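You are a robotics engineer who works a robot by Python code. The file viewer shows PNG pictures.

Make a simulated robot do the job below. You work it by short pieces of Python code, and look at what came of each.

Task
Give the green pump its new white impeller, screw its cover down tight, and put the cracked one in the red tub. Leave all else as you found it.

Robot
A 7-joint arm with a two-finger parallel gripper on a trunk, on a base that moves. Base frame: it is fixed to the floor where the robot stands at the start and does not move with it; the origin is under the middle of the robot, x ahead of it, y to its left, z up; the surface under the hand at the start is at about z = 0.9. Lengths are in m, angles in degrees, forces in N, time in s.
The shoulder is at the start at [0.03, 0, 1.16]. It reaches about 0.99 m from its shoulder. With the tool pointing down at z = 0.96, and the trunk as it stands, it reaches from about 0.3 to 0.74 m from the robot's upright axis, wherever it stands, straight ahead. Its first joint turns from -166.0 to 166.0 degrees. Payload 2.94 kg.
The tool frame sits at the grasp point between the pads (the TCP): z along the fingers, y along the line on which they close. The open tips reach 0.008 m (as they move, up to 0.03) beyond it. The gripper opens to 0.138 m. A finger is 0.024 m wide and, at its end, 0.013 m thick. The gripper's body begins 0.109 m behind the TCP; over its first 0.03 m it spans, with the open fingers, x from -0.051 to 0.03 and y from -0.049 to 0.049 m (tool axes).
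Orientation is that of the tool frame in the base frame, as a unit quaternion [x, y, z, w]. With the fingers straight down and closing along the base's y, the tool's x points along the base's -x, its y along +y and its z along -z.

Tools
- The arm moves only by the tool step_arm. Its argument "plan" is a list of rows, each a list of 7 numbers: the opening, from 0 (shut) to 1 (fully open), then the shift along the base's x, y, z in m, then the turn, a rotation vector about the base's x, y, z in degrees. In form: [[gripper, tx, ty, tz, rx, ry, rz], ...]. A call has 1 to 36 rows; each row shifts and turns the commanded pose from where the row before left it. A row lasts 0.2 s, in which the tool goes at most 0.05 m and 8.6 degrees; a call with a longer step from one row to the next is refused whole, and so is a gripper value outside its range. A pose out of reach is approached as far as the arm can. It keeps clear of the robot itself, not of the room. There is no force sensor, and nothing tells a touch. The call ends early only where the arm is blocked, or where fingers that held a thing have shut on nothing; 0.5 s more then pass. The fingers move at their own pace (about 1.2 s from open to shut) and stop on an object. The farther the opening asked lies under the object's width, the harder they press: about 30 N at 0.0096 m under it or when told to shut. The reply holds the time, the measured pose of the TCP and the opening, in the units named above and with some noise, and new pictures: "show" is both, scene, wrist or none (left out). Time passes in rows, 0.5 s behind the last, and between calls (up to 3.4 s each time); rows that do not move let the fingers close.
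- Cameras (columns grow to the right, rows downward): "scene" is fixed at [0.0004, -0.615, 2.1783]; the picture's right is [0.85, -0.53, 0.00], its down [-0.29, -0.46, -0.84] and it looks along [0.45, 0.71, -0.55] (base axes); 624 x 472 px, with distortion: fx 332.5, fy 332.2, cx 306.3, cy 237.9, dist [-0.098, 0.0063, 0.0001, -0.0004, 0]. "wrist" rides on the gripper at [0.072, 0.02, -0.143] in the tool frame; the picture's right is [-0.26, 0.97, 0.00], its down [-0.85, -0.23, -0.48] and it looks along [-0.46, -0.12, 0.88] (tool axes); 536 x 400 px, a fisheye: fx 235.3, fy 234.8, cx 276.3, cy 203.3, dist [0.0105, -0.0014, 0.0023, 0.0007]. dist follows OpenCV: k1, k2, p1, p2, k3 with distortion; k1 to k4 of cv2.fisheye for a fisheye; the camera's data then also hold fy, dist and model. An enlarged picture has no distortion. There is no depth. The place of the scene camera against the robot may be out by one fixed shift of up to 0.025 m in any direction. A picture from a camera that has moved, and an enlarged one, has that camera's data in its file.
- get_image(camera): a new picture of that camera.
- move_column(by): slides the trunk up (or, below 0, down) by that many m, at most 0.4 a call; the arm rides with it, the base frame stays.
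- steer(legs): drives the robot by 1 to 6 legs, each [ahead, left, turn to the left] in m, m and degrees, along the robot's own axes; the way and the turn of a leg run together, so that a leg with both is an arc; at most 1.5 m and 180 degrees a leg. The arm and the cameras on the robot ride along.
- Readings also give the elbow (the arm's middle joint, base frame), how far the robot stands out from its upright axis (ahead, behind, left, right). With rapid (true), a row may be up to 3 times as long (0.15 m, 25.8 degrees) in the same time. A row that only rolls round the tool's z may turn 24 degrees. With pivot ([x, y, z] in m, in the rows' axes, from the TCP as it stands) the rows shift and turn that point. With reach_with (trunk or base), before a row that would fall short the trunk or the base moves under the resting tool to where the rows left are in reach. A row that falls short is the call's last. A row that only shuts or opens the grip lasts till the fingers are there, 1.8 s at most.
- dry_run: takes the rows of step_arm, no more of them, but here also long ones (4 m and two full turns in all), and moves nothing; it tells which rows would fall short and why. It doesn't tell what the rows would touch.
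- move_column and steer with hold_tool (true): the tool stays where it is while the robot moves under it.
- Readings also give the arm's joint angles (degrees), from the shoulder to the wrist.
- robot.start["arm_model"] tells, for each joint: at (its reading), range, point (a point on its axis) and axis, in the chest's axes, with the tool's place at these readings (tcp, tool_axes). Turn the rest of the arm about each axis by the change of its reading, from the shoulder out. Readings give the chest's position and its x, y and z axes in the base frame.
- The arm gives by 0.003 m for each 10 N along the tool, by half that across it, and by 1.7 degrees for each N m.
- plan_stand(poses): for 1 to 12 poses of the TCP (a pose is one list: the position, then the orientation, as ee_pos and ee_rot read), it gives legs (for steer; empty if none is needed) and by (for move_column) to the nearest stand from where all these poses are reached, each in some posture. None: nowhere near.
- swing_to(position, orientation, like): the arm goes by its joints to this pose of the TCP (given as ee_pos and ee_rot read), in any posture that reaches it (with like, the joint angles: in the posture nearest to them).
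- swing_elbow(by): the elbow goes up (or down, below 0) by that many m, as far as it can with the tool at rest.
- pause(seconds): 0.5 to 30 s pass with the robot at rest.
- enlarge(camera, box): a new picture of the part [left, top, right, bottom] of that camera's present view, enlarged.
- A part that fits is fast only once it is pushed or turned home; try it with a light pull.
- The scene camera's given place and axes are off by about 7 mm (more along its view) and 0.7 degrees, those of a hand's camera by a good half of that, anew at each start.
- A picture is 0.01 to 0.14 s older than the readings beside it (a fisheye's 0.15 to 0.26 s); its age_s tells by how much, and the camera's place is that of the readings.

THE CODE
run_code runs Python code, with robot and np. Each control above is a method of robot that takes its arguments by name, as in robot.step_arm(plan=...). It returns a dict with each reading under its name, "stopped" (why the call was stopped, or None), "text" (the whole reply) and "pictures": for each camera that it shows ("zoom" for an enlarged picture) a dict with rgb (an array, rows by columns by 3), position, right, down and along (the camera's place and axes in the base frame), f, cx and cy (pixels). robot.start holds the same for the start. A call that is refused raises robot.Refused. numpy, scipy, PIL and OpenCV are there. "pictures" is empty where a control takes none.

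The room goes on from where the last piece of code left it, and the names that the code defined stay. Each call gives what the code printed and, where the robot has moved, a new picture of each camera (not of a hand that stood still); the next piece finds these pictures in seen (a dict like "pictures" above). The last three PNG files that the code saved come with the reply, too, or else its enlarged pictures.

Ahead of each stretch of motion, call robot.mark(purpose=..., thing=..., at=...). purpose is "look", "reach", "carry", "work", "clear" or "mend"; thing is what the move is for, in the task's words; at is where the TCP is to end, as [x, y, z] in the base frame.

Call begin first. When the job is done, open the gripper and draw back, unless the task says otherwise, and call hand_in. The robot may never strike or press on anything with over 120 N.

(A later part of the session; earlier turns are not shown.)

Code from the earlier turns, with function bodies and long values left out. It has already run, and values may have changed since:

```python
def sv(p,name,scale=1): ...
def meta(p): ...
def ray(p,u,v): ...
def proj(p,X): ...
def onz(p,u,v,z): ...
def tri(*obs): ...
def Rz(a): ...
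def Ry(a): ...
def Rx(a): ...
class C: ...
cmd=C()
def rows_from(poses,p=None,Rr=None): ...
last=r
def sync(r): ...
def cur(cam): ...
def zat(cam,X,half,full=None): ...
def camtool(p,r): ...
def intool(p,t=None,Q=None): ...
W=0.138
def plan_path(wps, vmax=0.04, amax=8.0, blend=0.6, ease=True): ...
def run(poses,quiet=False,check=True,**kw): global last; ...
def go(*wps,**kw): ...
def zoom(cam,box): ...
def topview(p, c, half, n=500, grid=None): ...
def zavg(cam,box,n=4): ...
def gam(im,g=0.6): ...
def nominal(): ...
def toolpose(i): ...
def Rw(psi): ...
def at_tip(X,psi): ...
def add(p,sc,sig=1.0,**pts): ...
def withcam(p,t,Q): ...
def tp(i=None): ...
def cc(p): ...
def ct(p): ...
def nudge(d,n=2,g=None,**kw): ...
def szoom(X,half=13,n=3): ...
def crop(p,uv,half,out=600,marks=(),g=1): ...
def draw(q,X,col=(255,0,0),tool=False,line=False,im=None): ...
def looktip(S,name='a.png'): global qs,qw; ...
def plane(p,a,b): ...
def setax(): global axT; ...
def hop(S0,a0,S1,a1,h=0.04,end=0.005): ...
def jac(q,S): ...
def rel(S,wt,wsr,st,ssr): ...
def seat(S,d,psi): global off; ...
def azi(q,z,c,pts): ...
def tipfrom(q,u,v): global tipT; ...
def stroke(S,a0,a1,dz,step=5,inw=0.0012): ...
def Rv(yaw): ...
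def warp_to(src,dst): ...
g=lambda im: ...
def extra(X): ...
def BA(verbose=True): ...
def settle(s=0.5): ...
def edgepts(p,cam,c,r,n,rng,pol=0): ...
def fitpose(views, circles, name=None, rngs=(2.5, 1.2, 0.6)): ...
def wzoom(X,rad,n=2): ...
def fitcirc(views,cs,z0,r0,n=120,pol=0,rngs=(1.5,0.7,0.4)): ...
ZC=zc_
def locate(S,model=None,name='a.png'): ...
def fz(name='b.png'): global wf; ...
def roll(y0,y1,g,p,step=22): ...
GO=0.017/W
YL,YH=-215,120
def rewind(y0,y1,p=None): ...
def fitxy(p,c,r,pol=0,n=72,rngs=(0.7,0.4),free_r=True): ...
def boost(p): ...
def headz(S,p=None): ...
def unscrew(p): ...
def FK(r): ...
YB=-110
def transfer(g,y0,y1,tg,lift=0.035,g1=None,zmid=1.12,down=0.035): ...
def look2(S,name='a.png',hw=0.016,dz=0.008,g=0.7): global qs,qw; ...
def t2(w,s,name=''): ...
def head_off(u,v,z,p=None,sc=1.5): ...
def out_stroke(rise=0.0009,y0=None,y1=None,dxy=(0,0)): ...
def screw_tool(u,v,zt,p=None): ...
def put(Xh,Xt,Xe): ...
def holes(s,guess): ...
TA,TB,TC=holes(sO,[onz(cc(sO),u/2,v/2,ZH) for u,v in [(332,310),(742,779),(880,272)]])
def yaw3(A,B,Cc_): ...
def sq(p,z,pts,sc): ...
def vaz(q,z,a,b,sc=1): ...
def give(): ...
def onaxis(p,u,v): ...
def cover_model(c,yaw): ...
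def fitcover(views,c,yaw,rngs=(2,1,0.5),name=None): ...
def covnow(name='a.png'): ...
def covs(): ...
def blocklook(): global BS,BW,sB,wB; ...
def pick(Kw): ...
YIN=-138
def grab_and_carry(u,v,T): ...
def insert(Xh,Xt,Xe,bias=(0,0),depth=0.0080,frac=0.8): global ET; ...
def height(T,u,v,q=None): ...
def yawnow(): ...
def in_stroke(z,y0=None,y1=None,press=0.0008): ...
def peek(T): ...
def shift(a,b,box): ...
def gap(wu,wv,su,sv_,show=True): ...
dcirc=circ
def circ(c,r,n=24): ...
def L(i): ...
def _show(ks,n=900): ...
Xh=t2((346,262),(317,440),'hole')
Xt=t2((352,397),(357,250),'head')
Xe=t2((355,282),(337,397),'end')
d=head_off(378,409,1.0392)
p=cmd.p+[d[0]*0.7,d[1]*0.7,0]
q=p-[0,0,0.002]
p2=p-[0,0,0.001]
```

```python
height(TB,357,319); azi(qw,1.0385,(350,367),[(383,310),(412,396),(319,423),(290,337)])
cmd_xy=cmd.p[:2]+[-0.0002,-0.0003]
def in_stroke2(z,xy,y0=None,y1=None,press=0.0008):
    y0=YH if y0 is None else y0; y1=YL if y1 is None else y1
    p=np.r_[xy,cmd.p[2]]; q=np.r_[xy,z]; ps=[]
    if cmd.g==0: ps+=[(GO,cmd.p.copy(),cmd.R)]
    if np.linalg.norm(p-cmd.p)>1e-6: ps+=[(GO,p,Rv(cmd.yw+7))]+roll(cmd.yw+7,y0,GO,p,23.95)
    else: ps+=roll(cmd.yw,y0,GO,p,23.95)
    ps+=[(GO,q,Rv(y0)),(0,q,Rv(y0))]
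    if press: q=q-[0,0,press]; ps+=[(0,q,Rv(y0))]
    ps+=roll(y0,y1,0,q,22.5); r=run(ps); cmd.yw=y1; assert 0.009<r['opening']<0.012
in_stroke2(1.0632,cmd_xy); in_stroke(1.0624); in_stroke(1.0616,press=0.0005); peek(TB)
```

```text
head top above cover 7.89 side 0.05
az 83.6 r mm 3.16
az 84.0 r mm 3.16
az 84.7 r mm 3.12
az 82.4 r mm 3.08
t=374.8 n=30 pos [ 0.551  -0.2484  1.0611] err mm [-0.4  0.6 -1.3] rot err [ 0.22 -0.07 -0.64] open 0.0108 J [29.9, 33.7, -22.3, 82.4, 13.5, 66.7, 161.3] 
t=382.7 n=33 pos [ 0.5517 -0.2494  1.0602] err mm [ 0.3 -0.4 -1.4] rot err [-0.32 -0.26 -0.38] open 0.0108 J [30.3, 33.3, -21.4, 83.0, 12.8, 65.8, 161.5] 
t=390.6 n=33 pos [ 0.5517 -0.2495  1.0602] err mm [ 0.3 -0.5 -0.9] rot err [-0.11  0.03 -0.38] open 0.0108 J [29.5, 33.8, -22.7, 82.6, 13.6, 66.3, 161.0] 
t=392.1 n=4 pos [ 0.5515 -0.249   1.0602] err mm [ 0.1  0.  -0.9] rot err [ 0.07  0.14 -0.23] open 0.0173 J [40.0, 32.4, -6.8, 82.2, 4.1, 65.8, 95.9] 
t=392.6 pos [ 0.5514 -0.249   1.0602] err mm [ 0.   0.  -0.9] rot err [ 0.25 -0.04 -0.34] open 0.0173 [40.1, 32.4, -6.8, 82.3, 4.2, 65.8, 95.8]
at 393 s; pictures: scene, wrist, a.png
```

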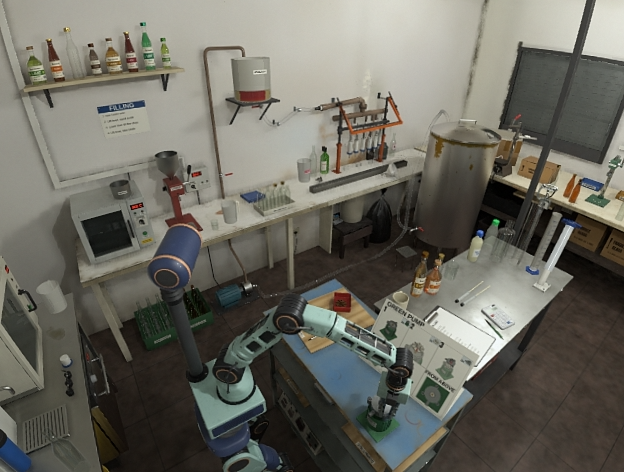

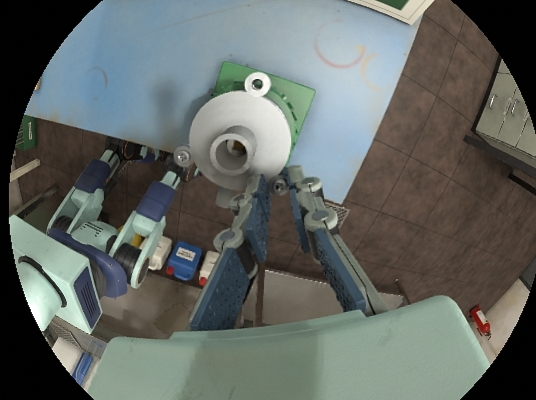

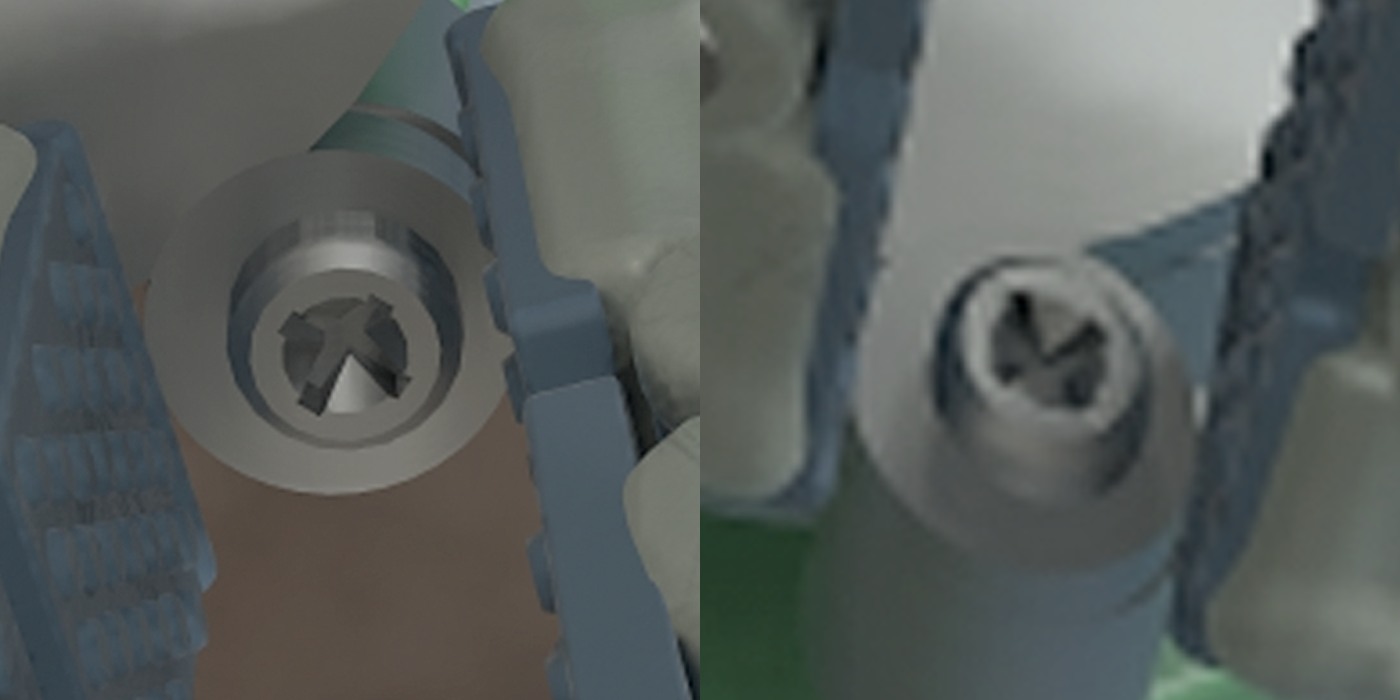

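```python
height(TB,350,349); azi(qw,1.0355,(345,355),[(380,301),(404,388),(309,410),(285,323)])
qwB,qsB=qw,qs
in_stroke(1.0611,y0=-24,press=0); peek(TB)
print(shift(qsB['rgb'],qs['rgb'],(240,420,450,520)),shift(qsB['rgb'],qs['rgb'],(220,240,450,290)),shift(qsB['rgb'],qs['rgb'],(150,520,450,620)))
```

```text
head top above cover 5.09 side 0.01
az 81.0 r mm 3.13
az 79.9 r mm 3.19
az 80.8 r mm 3.24
az 81.1 r mm 3.18
t=396.7 n=16 pos [ 0.5518 -0.2497  1.0599] err mm [ 0.4 -0.7 -1.2] rot err [-0.14 -0.07 -0.17] open 0.0099 J [29.7, 33.8, -22.5, 82.5, 13.4, 66.3, 160.9] 
t=398.2 n=4 pos [ 0.5507 -0.2489  1.0616] err mm [-0.7  0.1  0.5] rot err [-0.11 -0.04  0.24] open 0.0171 J [40.3, 32.1, -6.6, 82.6, 3.8, 65.5, 95.4] 
t=398.7 pos [ 0.5507 -0.2489  1.0616] err mm [-0.7  0.1  0.5] rot err [0.   0.   0.24] open 0.0171 [40.3, 32.2, -6.6, 82.5, 3.9, 65.5, 95.4]
(np.int64(-1), np.int64(4), np.float32(0.9471488)) (np.int64(3), np.int64(1), np.float32(0.9574089)) (np.int64(1), np.int64(-1), np.float32(0.9843197))
at 399 s; pictures: scene, wrist, a.png
```

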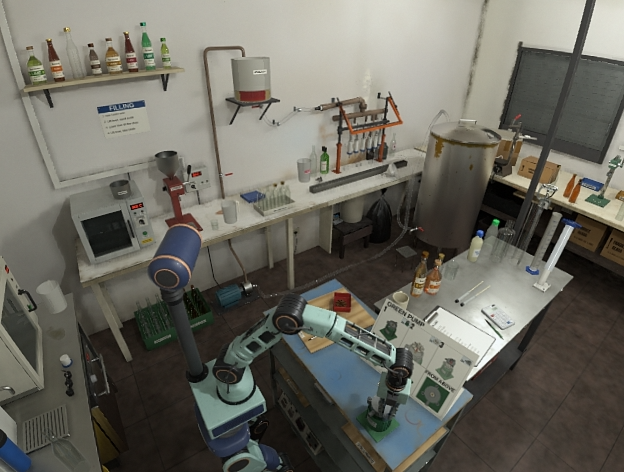

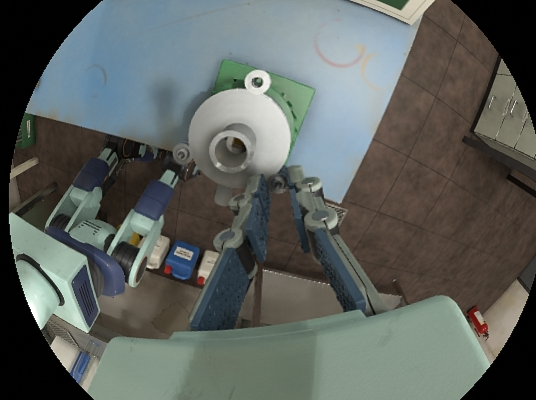

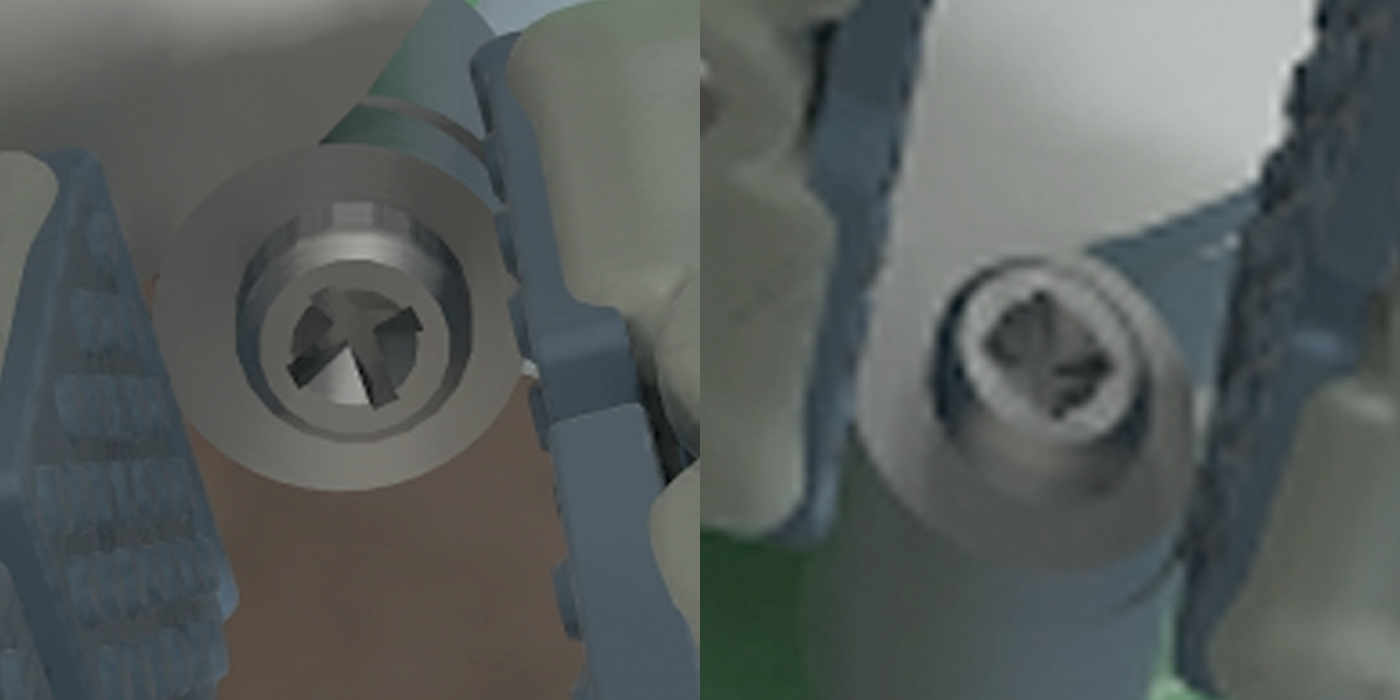

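```python
azi(qw,1.0352,(355,347),[(418,318),(386,405),(294,378),(323,290)]); XB=t2((355,347),(349,352),'headB')
Kw=np.array([0.6055,0.3865,0.9226]); tg=np.r_[Kw[:2],0.958]
robot.mark(purpose='reach',thing='cover screw',at=[Kw[0],Kw[1],0.947])
run(transfer(0.02/W,-143.3,YB,tg,lift=0.045)); cmd.yw=YB
pick(Kw+[0,0,0.0006])
```

```text
az 48.7 r mm 3.21
az 48.1 r mm 3.27
az 51.0 r mm 3.2
az 49.2 r mm 3.19
headB [ 0.5507 -0.2501  1.0358] [0.0001, 0.0001] tool mm [ 0.3  0.1 26. ]
t=403.1 n=20 pos [0.6036 0.3873 0.9566] err mm [-1.9  0.8 -1.4] rot err [ 0.19  0.13 -0.36] open 0.0202 J [-16.4, 34.7, 16.8, 99.2, -12.5, 48.0, 149.1] 
[ 2.1289  0.1077 -9.4431]
t=403.9 n=3 pos [0.6058 0.3859 0.9475] err mm [-1.8 -0.7 -1.1] rot err [ 0.19  0.13 -0.36] open 0.0202 J [-16.5, 35.7, 16.5, 99.2, -12.7, 47.1, 149.0] 
t=404.4 pos [0.6057 0.386  0.9473] err mm [-1.9 -0.6 -1.3] rot err [ 0.19  0.13 -0.36] open 0.0202 [-16.6, 35.7, 16.5, 99.2, -12.7, 47.1, 149.1]
at 404 s; pictures: scene, wrist, b.png
```

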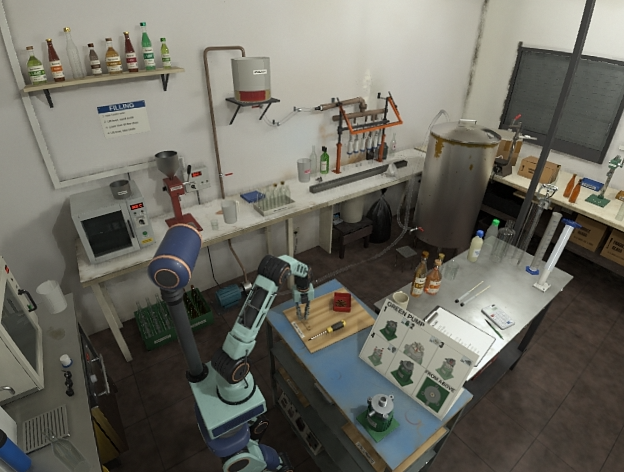

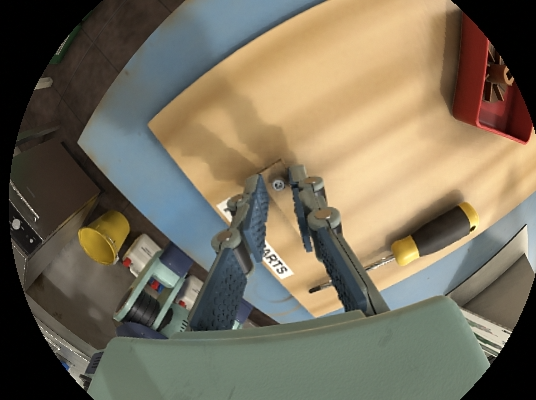

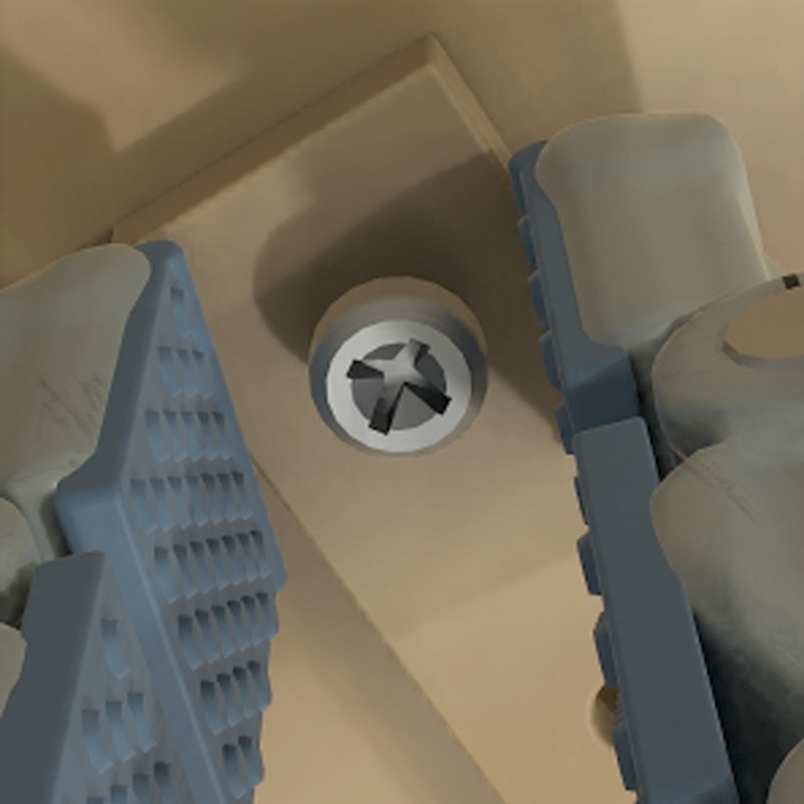

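```python
grab_and_carry(398,387,TC); cmd.yw=YIN
```

```text
head [0.6055 0.3856 0.923 ] from tips mm [0.6 0.6 1.4] act-cmd [-2.6 -1.7 -1. ]
t=405.7 n=3 pos [0.6064 0.3863 0.9466] err mm [-1.7 -0.7 -1.6] rot err [ 0.04 -0.25 -0.36] open 0.0107 J [-17.0, 35.7, 16.1, 99.1, -13.1, 46.9, 149.5] 
t=410.0 n=19 pos [ 0.6199 -0.2072  1.073 ] err mm [ 1.6 -0.1 -0.7] rot err [ 0.21  0.08 -0.16] open 0.0107 J [36.1, 35.3, -1.7, 74.8, 1.2, 70.1, 100.2] 
t=410.5 pos [ 0.6197 -0.2073  1.0731] err mm [ 1.4 -0.2 -0.6] rot err [ 0.32  0.12 -0.16] open 0.0107 [36.1, 35.3, -1.7, 74.8, 1.2, 70.1, 100.1]
at 410 s; pictures: scene, wrist, a.png
```

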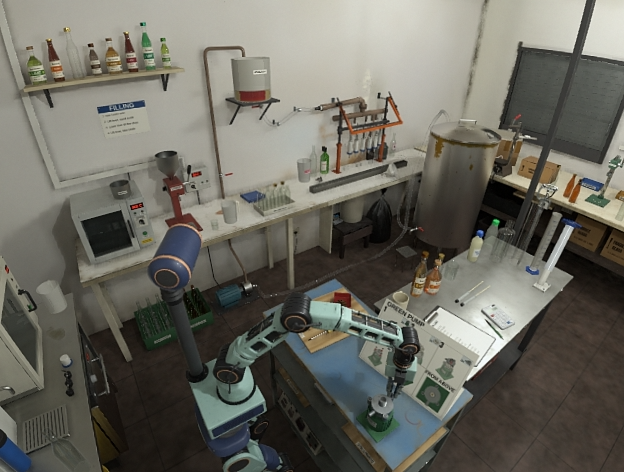

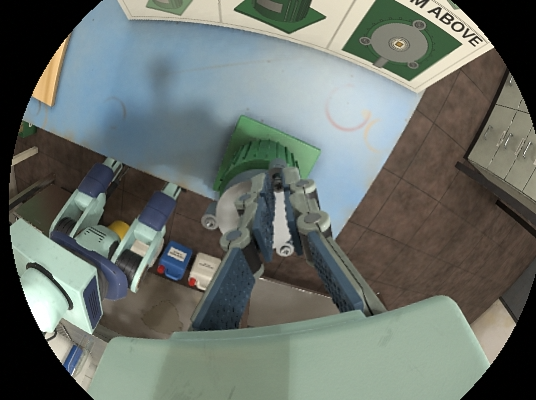

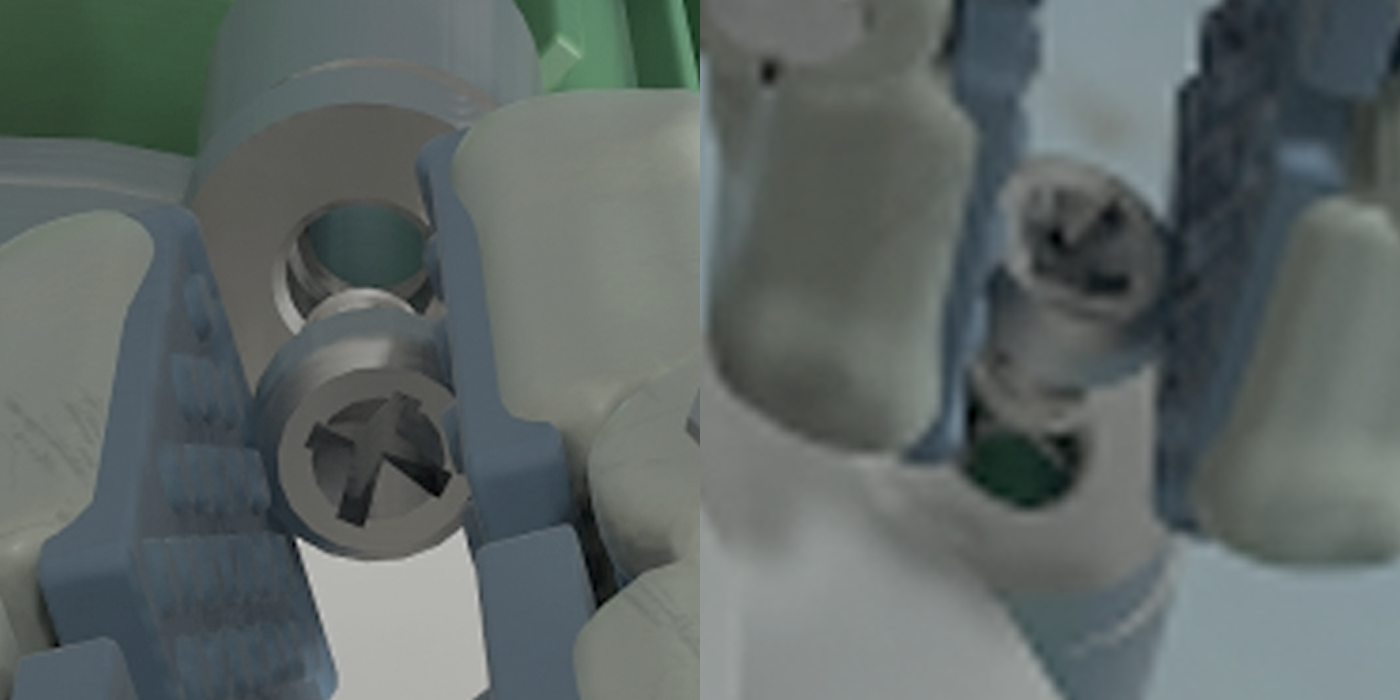

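```python
Xh=t2((360,277),(325,441),'hole'); Xt=t2((378,459),(378,240),'head'); Xe=t2((361,346),(333,374),'end'); print((Xt-Xh)*1000,(Xe-Xh)*1000,TC)
sv(np.hstack([dcirc(q_,Xh,0.0040,(255,255,0),dcirc(q_,Xe,0.0029,(0,255,0),dcirc(q_,Xt,0.0043)),36) for q_ in (qw,qs)]),'a.png')
```

```text
hole [ 0.6182 -0.2075  1.0306] [0.0002, 0.0002] tool mm [ 0.6 -0.9 43.5]
head [ 0.6179 -0.2082  1.0498] [0.0006, 0.0006] tool mm [-0.1 -0.7 24.2]
end [ 0.6175 -0.2077  1.0373] [0.0005, 0.0005] tool mm [-0.  -1.3 36.7]
[-0.3537 -0.6937 19.254 ] [-0.6621 -0.158   6.7519] [ 0.618  -0.2074  1.0262]
at 410 s; pictures: a.png
```

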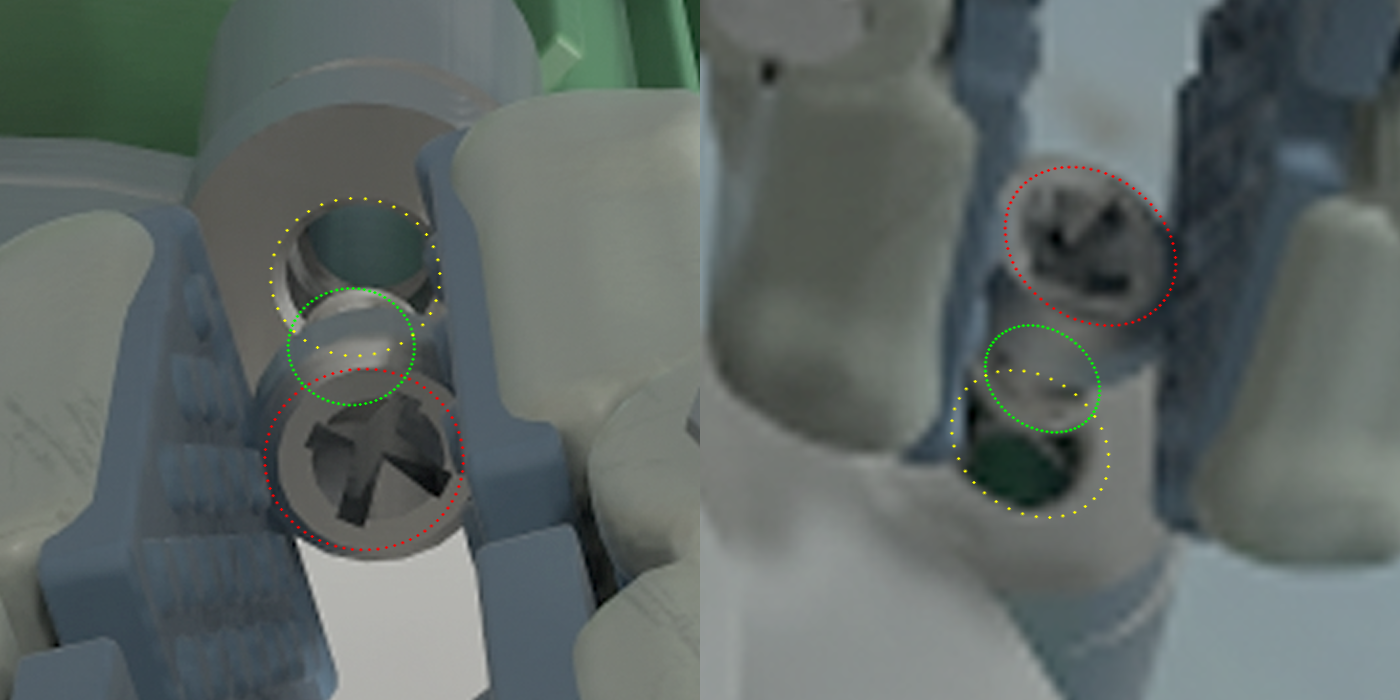

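```python
insert(Xh,Xt,Xe,(0.0,0.0),depth=0.0083,frac=0.7); look2(np.r_[TC[:2],ZC],dz=0.005)
```

```text
tilt fix [-1.7166 -0.9881 -0.    ]
t=411.6 n=5 pos [ 0.6189 -0.2068  1.0632] err mm [ 0.5 -1.   0.4] rot err [ 0.1  -0.25 -0.16] open 0.0107 J [35.4, 33.9, -2.1, 79.0, 0.7, 65.0, 100.6] 
t=412.1 pos [ 0.6189 -0.2068  1.0632] err mm [ 0.5 -1.   0.4] rot err [ 0.1  -0.25 -0.16] open 0.0107 [35.4, 34.0, -2.1, 78.9, 0.7, 65.1, 100.6]
at 412 s; pictures: scene, wrist, a.png
```

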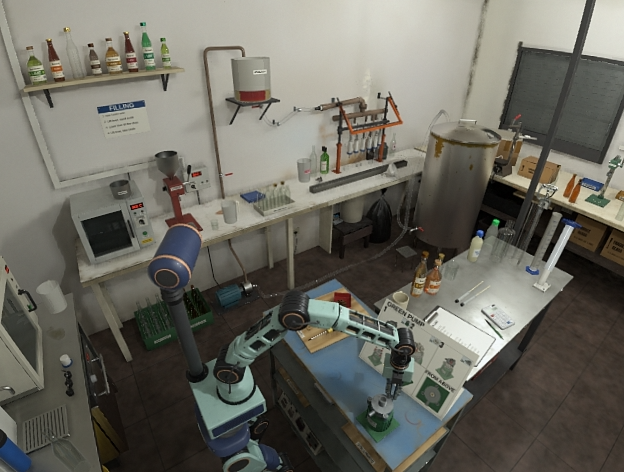

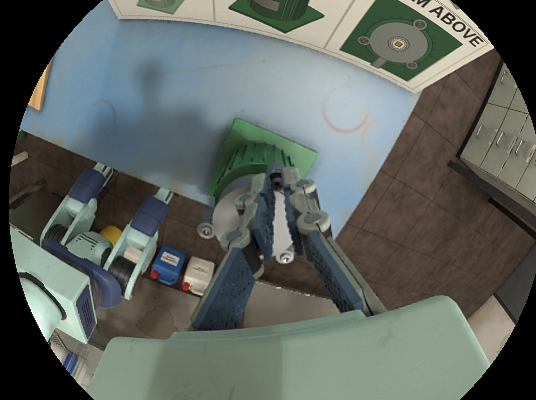

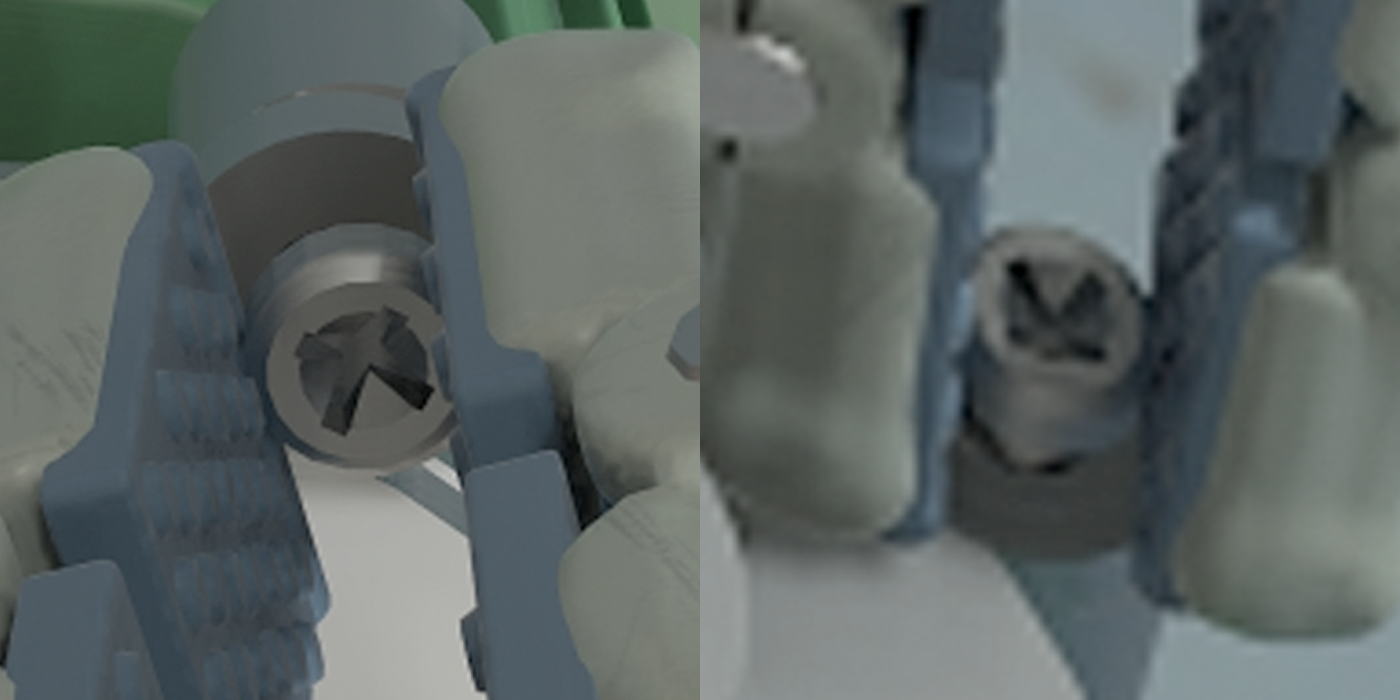

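```python
t2((363,371),(356,311),'head'); height(TC,356,311)
robot.mark(purpose='work',thing='cover screw',at=[*TC[:2],1.061])
YHc,YLc=128,-208
p=np.r_[TC[:2]+[0.0005,0.0002],1.0635]
run([(GO,cmd.p.copy(),cmd.R),(GO,p,Rv(YIN+7))]+roll(YIN+7,YHc,GO,p,23.9)); cmd.yw=YHc; settle(); fz()
```

```text
head [ 0.6183 -0.2074  1.0391] [0.0003, 0.0003] tool mm [ 0.2 -0.6 25.1]
head top above cover 8.4 side 0.2
t=415.8 n=13 pos [ 0.6178 -0.2087  1.0643] err mm [-0.7 -1.5  0.8] rot err [-0.05 -0.1   0.05] open 0.0163 J [68.0, 45.9, 53.5, 76.3, -36.7, 75.4, -142.6] 
t=416.3 pos [ 0.6176 -0.209   1.0641] err mm [-0.9 -1.8  0.6] rot err [-0.15 -0.05 -0.1 ] open 0.0163 [68.0, 45.9, 53.4, 76.4, -36.7, 75.4, -142.3]
at 416 s; pictures: scene, wrist, b.png
```

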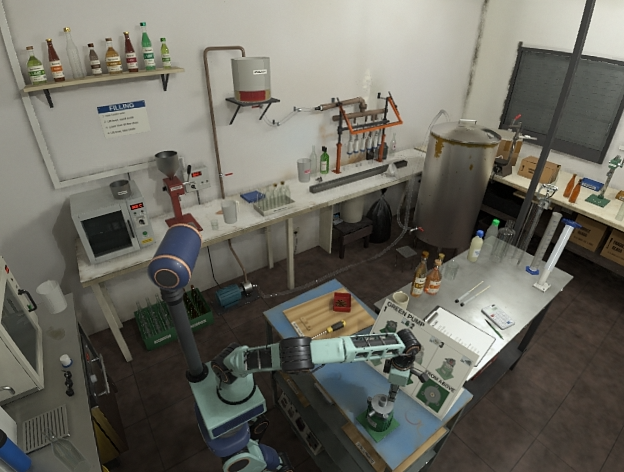

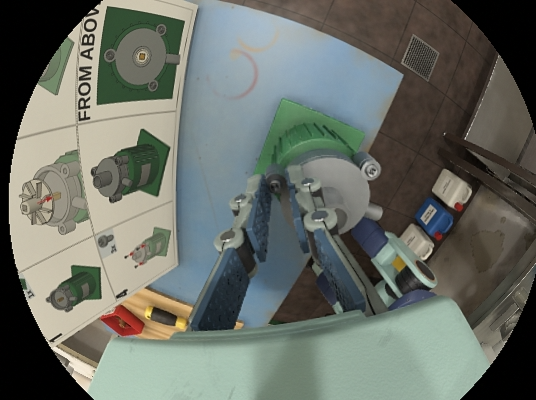

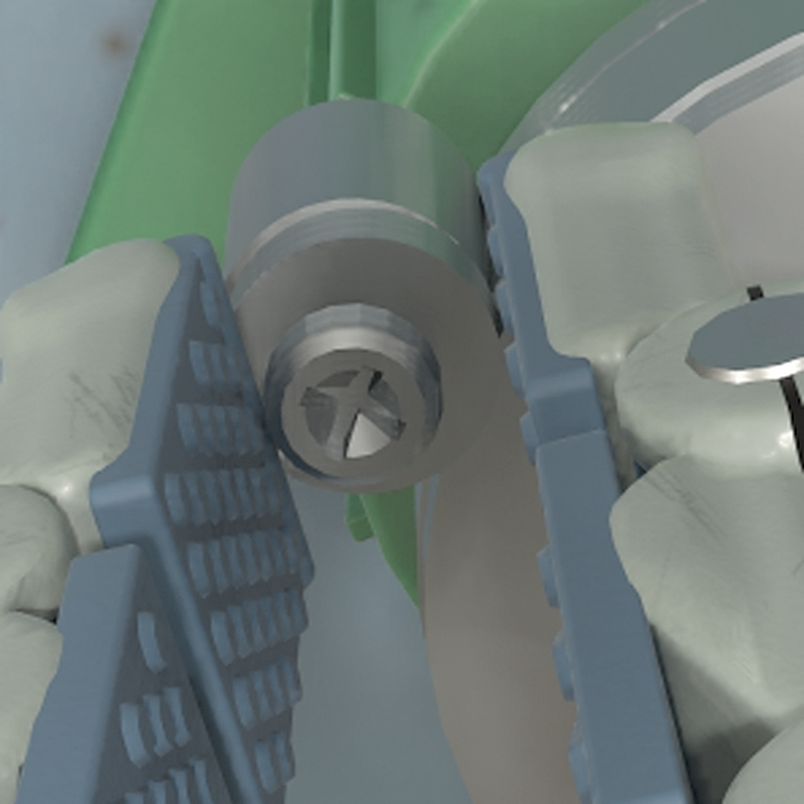

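```python
d=head_off(353,413,1.0392)
pa=cmd.p[:2]+d[:2]*0.8; pb=TC[:2]+[0.0008,0.0005]; print(pa,pb)
def strokeC(z,press,y0=YHc,y1=YLc):
    XY=lambda y: pb+(pa-pb)*np.clip((y+30)/(YHc+30),0,1)
    ps=[]; z0=cmd.p[2]
    if cmd.g==0: ps+=[(GO,cmd.p.copy(),cmd.R)]
    if abs(cmd.yw-y0)>1: ps+=roll(cmd.yw,y0,GO,cmd.p.copy(),23.95)
    a=np.r_[XY(y0),z]; ps+=[(GO,a,Rv(y0)),(0,a,Rv(y0))]
    q=a-[0,0,press]; y=y0-8
    q[:2]=(a[:2]+pb)/2; ps+=[(0,q.copy(),Rv(y))]
    if y0>30:
        ps+=roll(y,30,0,q.copy(),22.6); y=22; q=np.r_[pb,q[2]]; ps+=[(0,q.copy(),Rv(y))]
    ps+=roll(y,y1,0,q,23.1); r=run(ps); cmd.yw=y1; assert 0.009<r['opening']<0.012
strokeC(1.0630,0.0015)
p2=cmd.p+[0,0,0.0008]
run([(0,p2,cmd.R),(GO,p2,cmd.R)]+roll(YLc,-143.3,GO,p2,23.95)); cmd.yw=-143.3; settle(); look2(np.r_[TC[:2],ZC],dz=0.005)
```

```text
head [ 0.6175 -0.2071  1.0392] from tips mm [2.  1.9 1.3] act-cmd [-3.1 -1.7  0.4]
[ 0.6202 -0.2057] [ 0.6188 -0.2069]
t=420.6 n=18 pos [ 0.6191 -0.2073  1.0601] err mm [ 0.3 -0.4 -1.4] rot err [ 0.06 -0.25 -0.24] open 0.0109 J [26.2, 36.6, -17.2, 76.4, 11.2, 68.5, 163.6] 
t=422.3 n=5 pos [ 0.618  -0.2083  1.063 ] err mm [-0.8 -1.4  0.7] rot err [-0.11 -0.04  0.24] open 0.017 J [34.9, 35.7, -3.4, 76.1, 2.1, 68.2, 104.4] 
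t=422.8 pos [ 0.618  -0.2085  1.0628] err mm [-0.8 -1.6  0.5] rot err [0.   0.   0.02] open 0.017 [34.9, 35.8, -3.4, 76.1, 2.2, 68.2, 104.5]
at 423 s; pictures: scene, wrist, a.png
```

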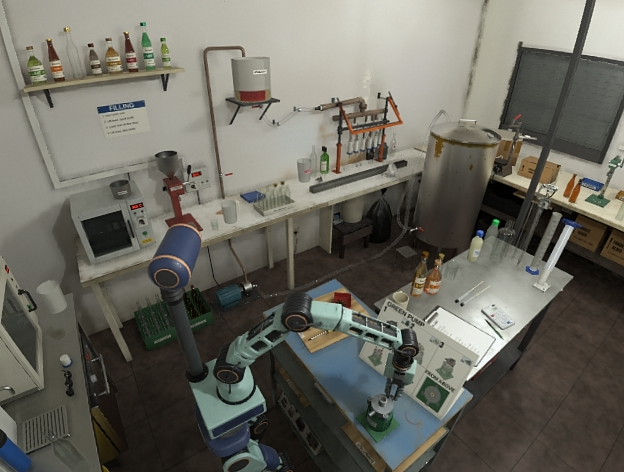

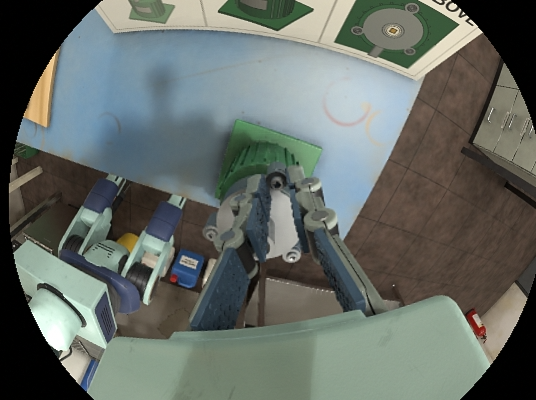

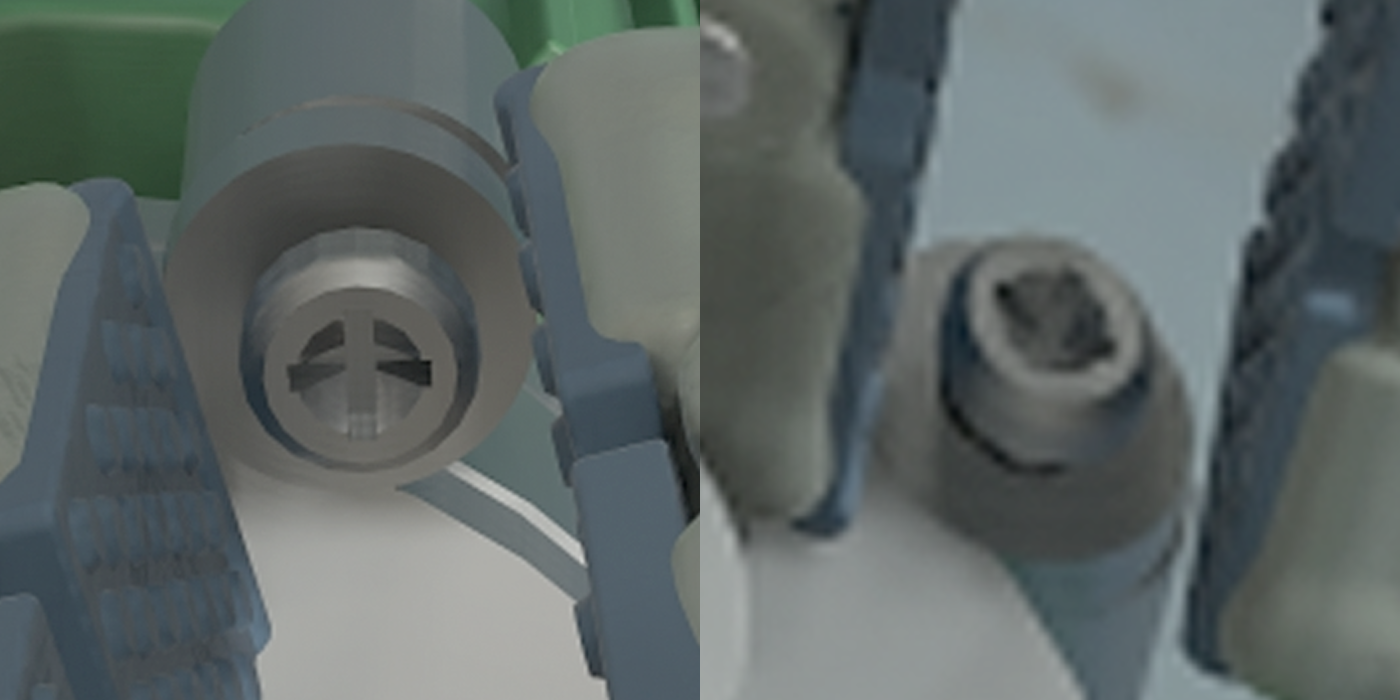

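```python
height(TC,355,318); azi(qw,1.0385,(360,375),[(358,310),(431,373),(362,440),(289,378)])
strokeC(1.0628,0.0008); strokeC(1.0620,0.0006); strokeC(1.0612,0.0002); peek(TC)
```

```text
head top above cover 7.79 side 0.16
az 23.3 r mm 3.18
az 23.4 r mm 3.2
az 23.3 r mm 3.23
az 24.3 r mm 3.2
t=429.6 n=30 pos [ 0.6182 -0.2059  1.0601] err mm [-0.6  1.  -1.9] rot err [ 0.08 -0.14 -0.13] open 0.0104 J [26.2, 36.7, -17.3, 76.4, 11.2, 68.6, 163.5] 
t=438.2 n=34 pos [ 0.6195 -0.2067  1.0605] err mm [ 0.7  0.2 -0.9] rot err [-0.03 -0.11 -0.13] open 0.0104 J [26.6, 36.6, -16.4, 76.2, 10.5, 68.5, 164.2] 
t=446.3 n=34 pos [ 0.6185 -0.2065  1.0592] err mm [-0.3  0.4 -1.8] rot err [ 0.06 -0.25 -0.13] open 0.0104 J [26.9, 36.5, -16.2, 76.5, 10.5, 68.3, 163.9] 
t=447.7 n=4 pos [ 0.617  -0.2079  1.0607] err mm [-1.8 -1.  -0.3] rot err [-0.14  0.07  0.28] open 0.017 J [35.6, 35.5, -2.3, 76.7, 1.3, 67.8, 104.9] 
t=448.2 pos [ 0.617  -0.2079  1.0607] err mm [-1.8 -1.  -0.3] rot err [-0.14  0.07  0.13] open 0.017 [35.7, 35.5, -2.3, 76.7, 1.3, 67.8, 104.9]
at 448 s; pictures: scene, wrist, a.png
```

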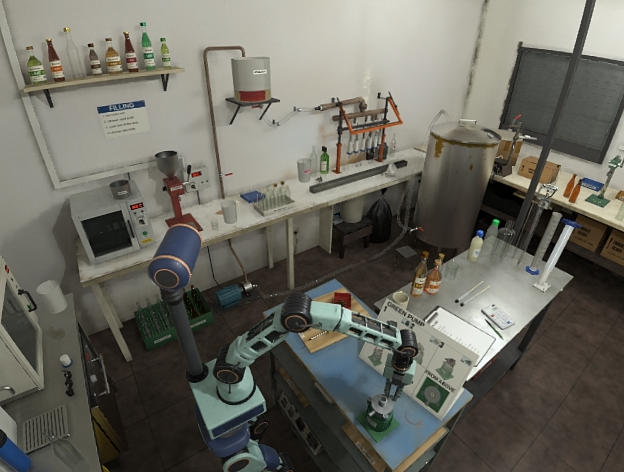

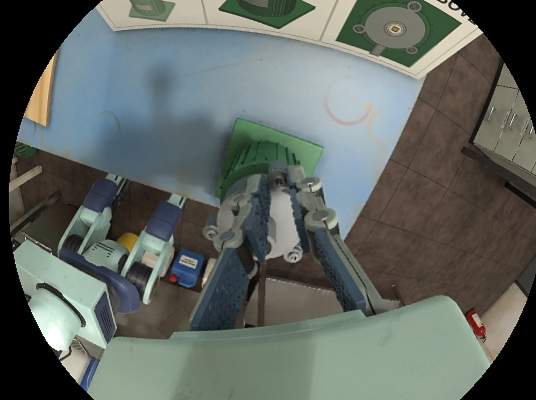

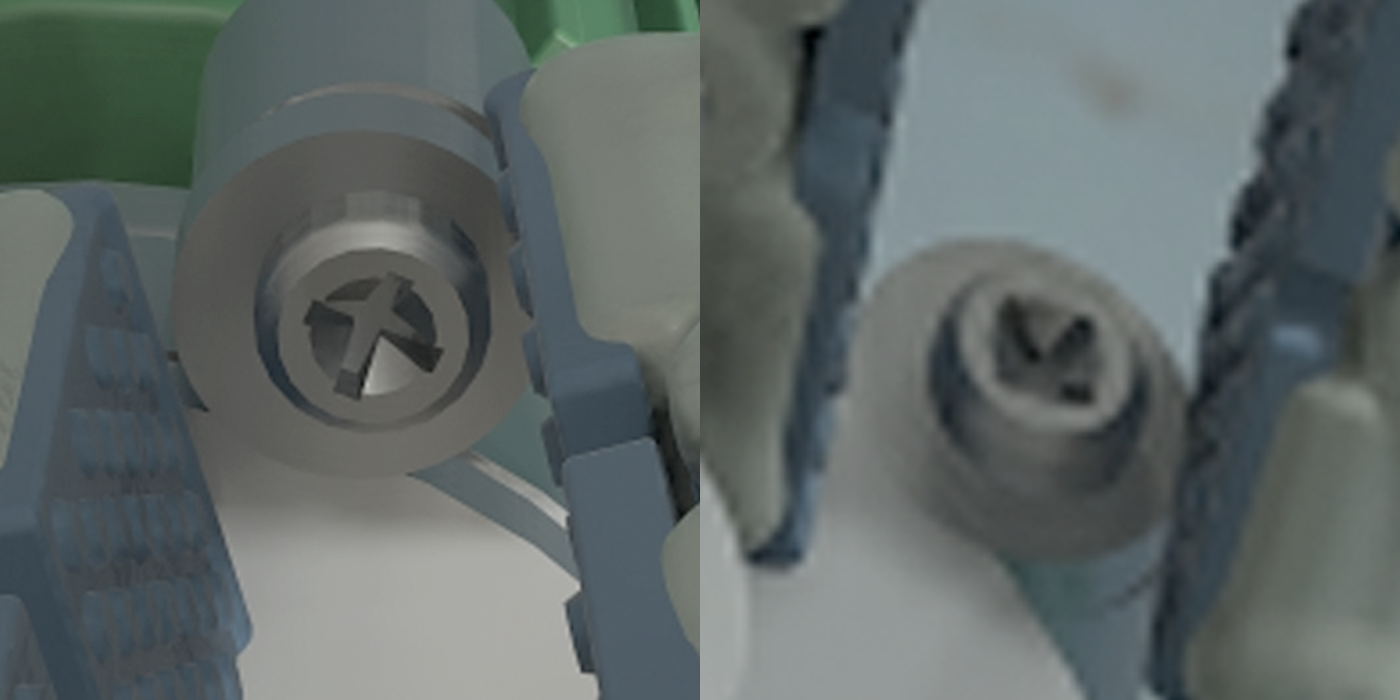

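```python
height(TC,346,349); azi(qw,1.0355,(374,337),[(401,277),(439,360),(346,397),(309,313)])
qwC,qsC=qw,qs
pa=pb+[0.0009,0.0005]
strokeC(1.0610,0.0,y0=-24); peek(TC)
print(shift(qsC['rgb'],qs['rgb'],(240,420,450,510)),shift(qsC['rgb'],qs['rgb'],(300,530,480,620)))
```

```text
head top above cover 4.95 side 0.2
az 89.6 r mm 3.19
az 0.7 r mm 3.19
az 88.8 r mm 3.26
az 89.9 r mm 3.19
t=452.7 n=16 pos [ 0.6186 -0.2057  1.0603] err mm [-0.3  1.2 -0.7] rot err [-0.11  0.03 -0.13] open 0.0103 J [26.2, 36.6, -17.1, 76.6, 10.9, 68.3, 164.0] 
t=454.2 n=4 pos [ 0.6187 -0.2063  1.0614] err mm [-0.2  0.6  0.4] rot err [-0.33 -0.11  0.13] open 0.0173 J [35.1, 35.6, -3.0, 76.6, 1.7, 67.7, 104.7] 
t=454.7 pos [ 0.6187 -0.2063  1.0614] err mm [-0.2  0.6  0.4] rot err [-0.14  0.07  0.02] open 0.0173 [35.1, 35.6, -3.0, 76.6, 1.8, 67.8, 104.8]
(np.int64(0), np.int64(2), np.float32(0.9730387)) (np.int64(9), np.int64(-2), np.float32(0.8201955))
at 455 s; pictures: scene, wrist, a.png
```

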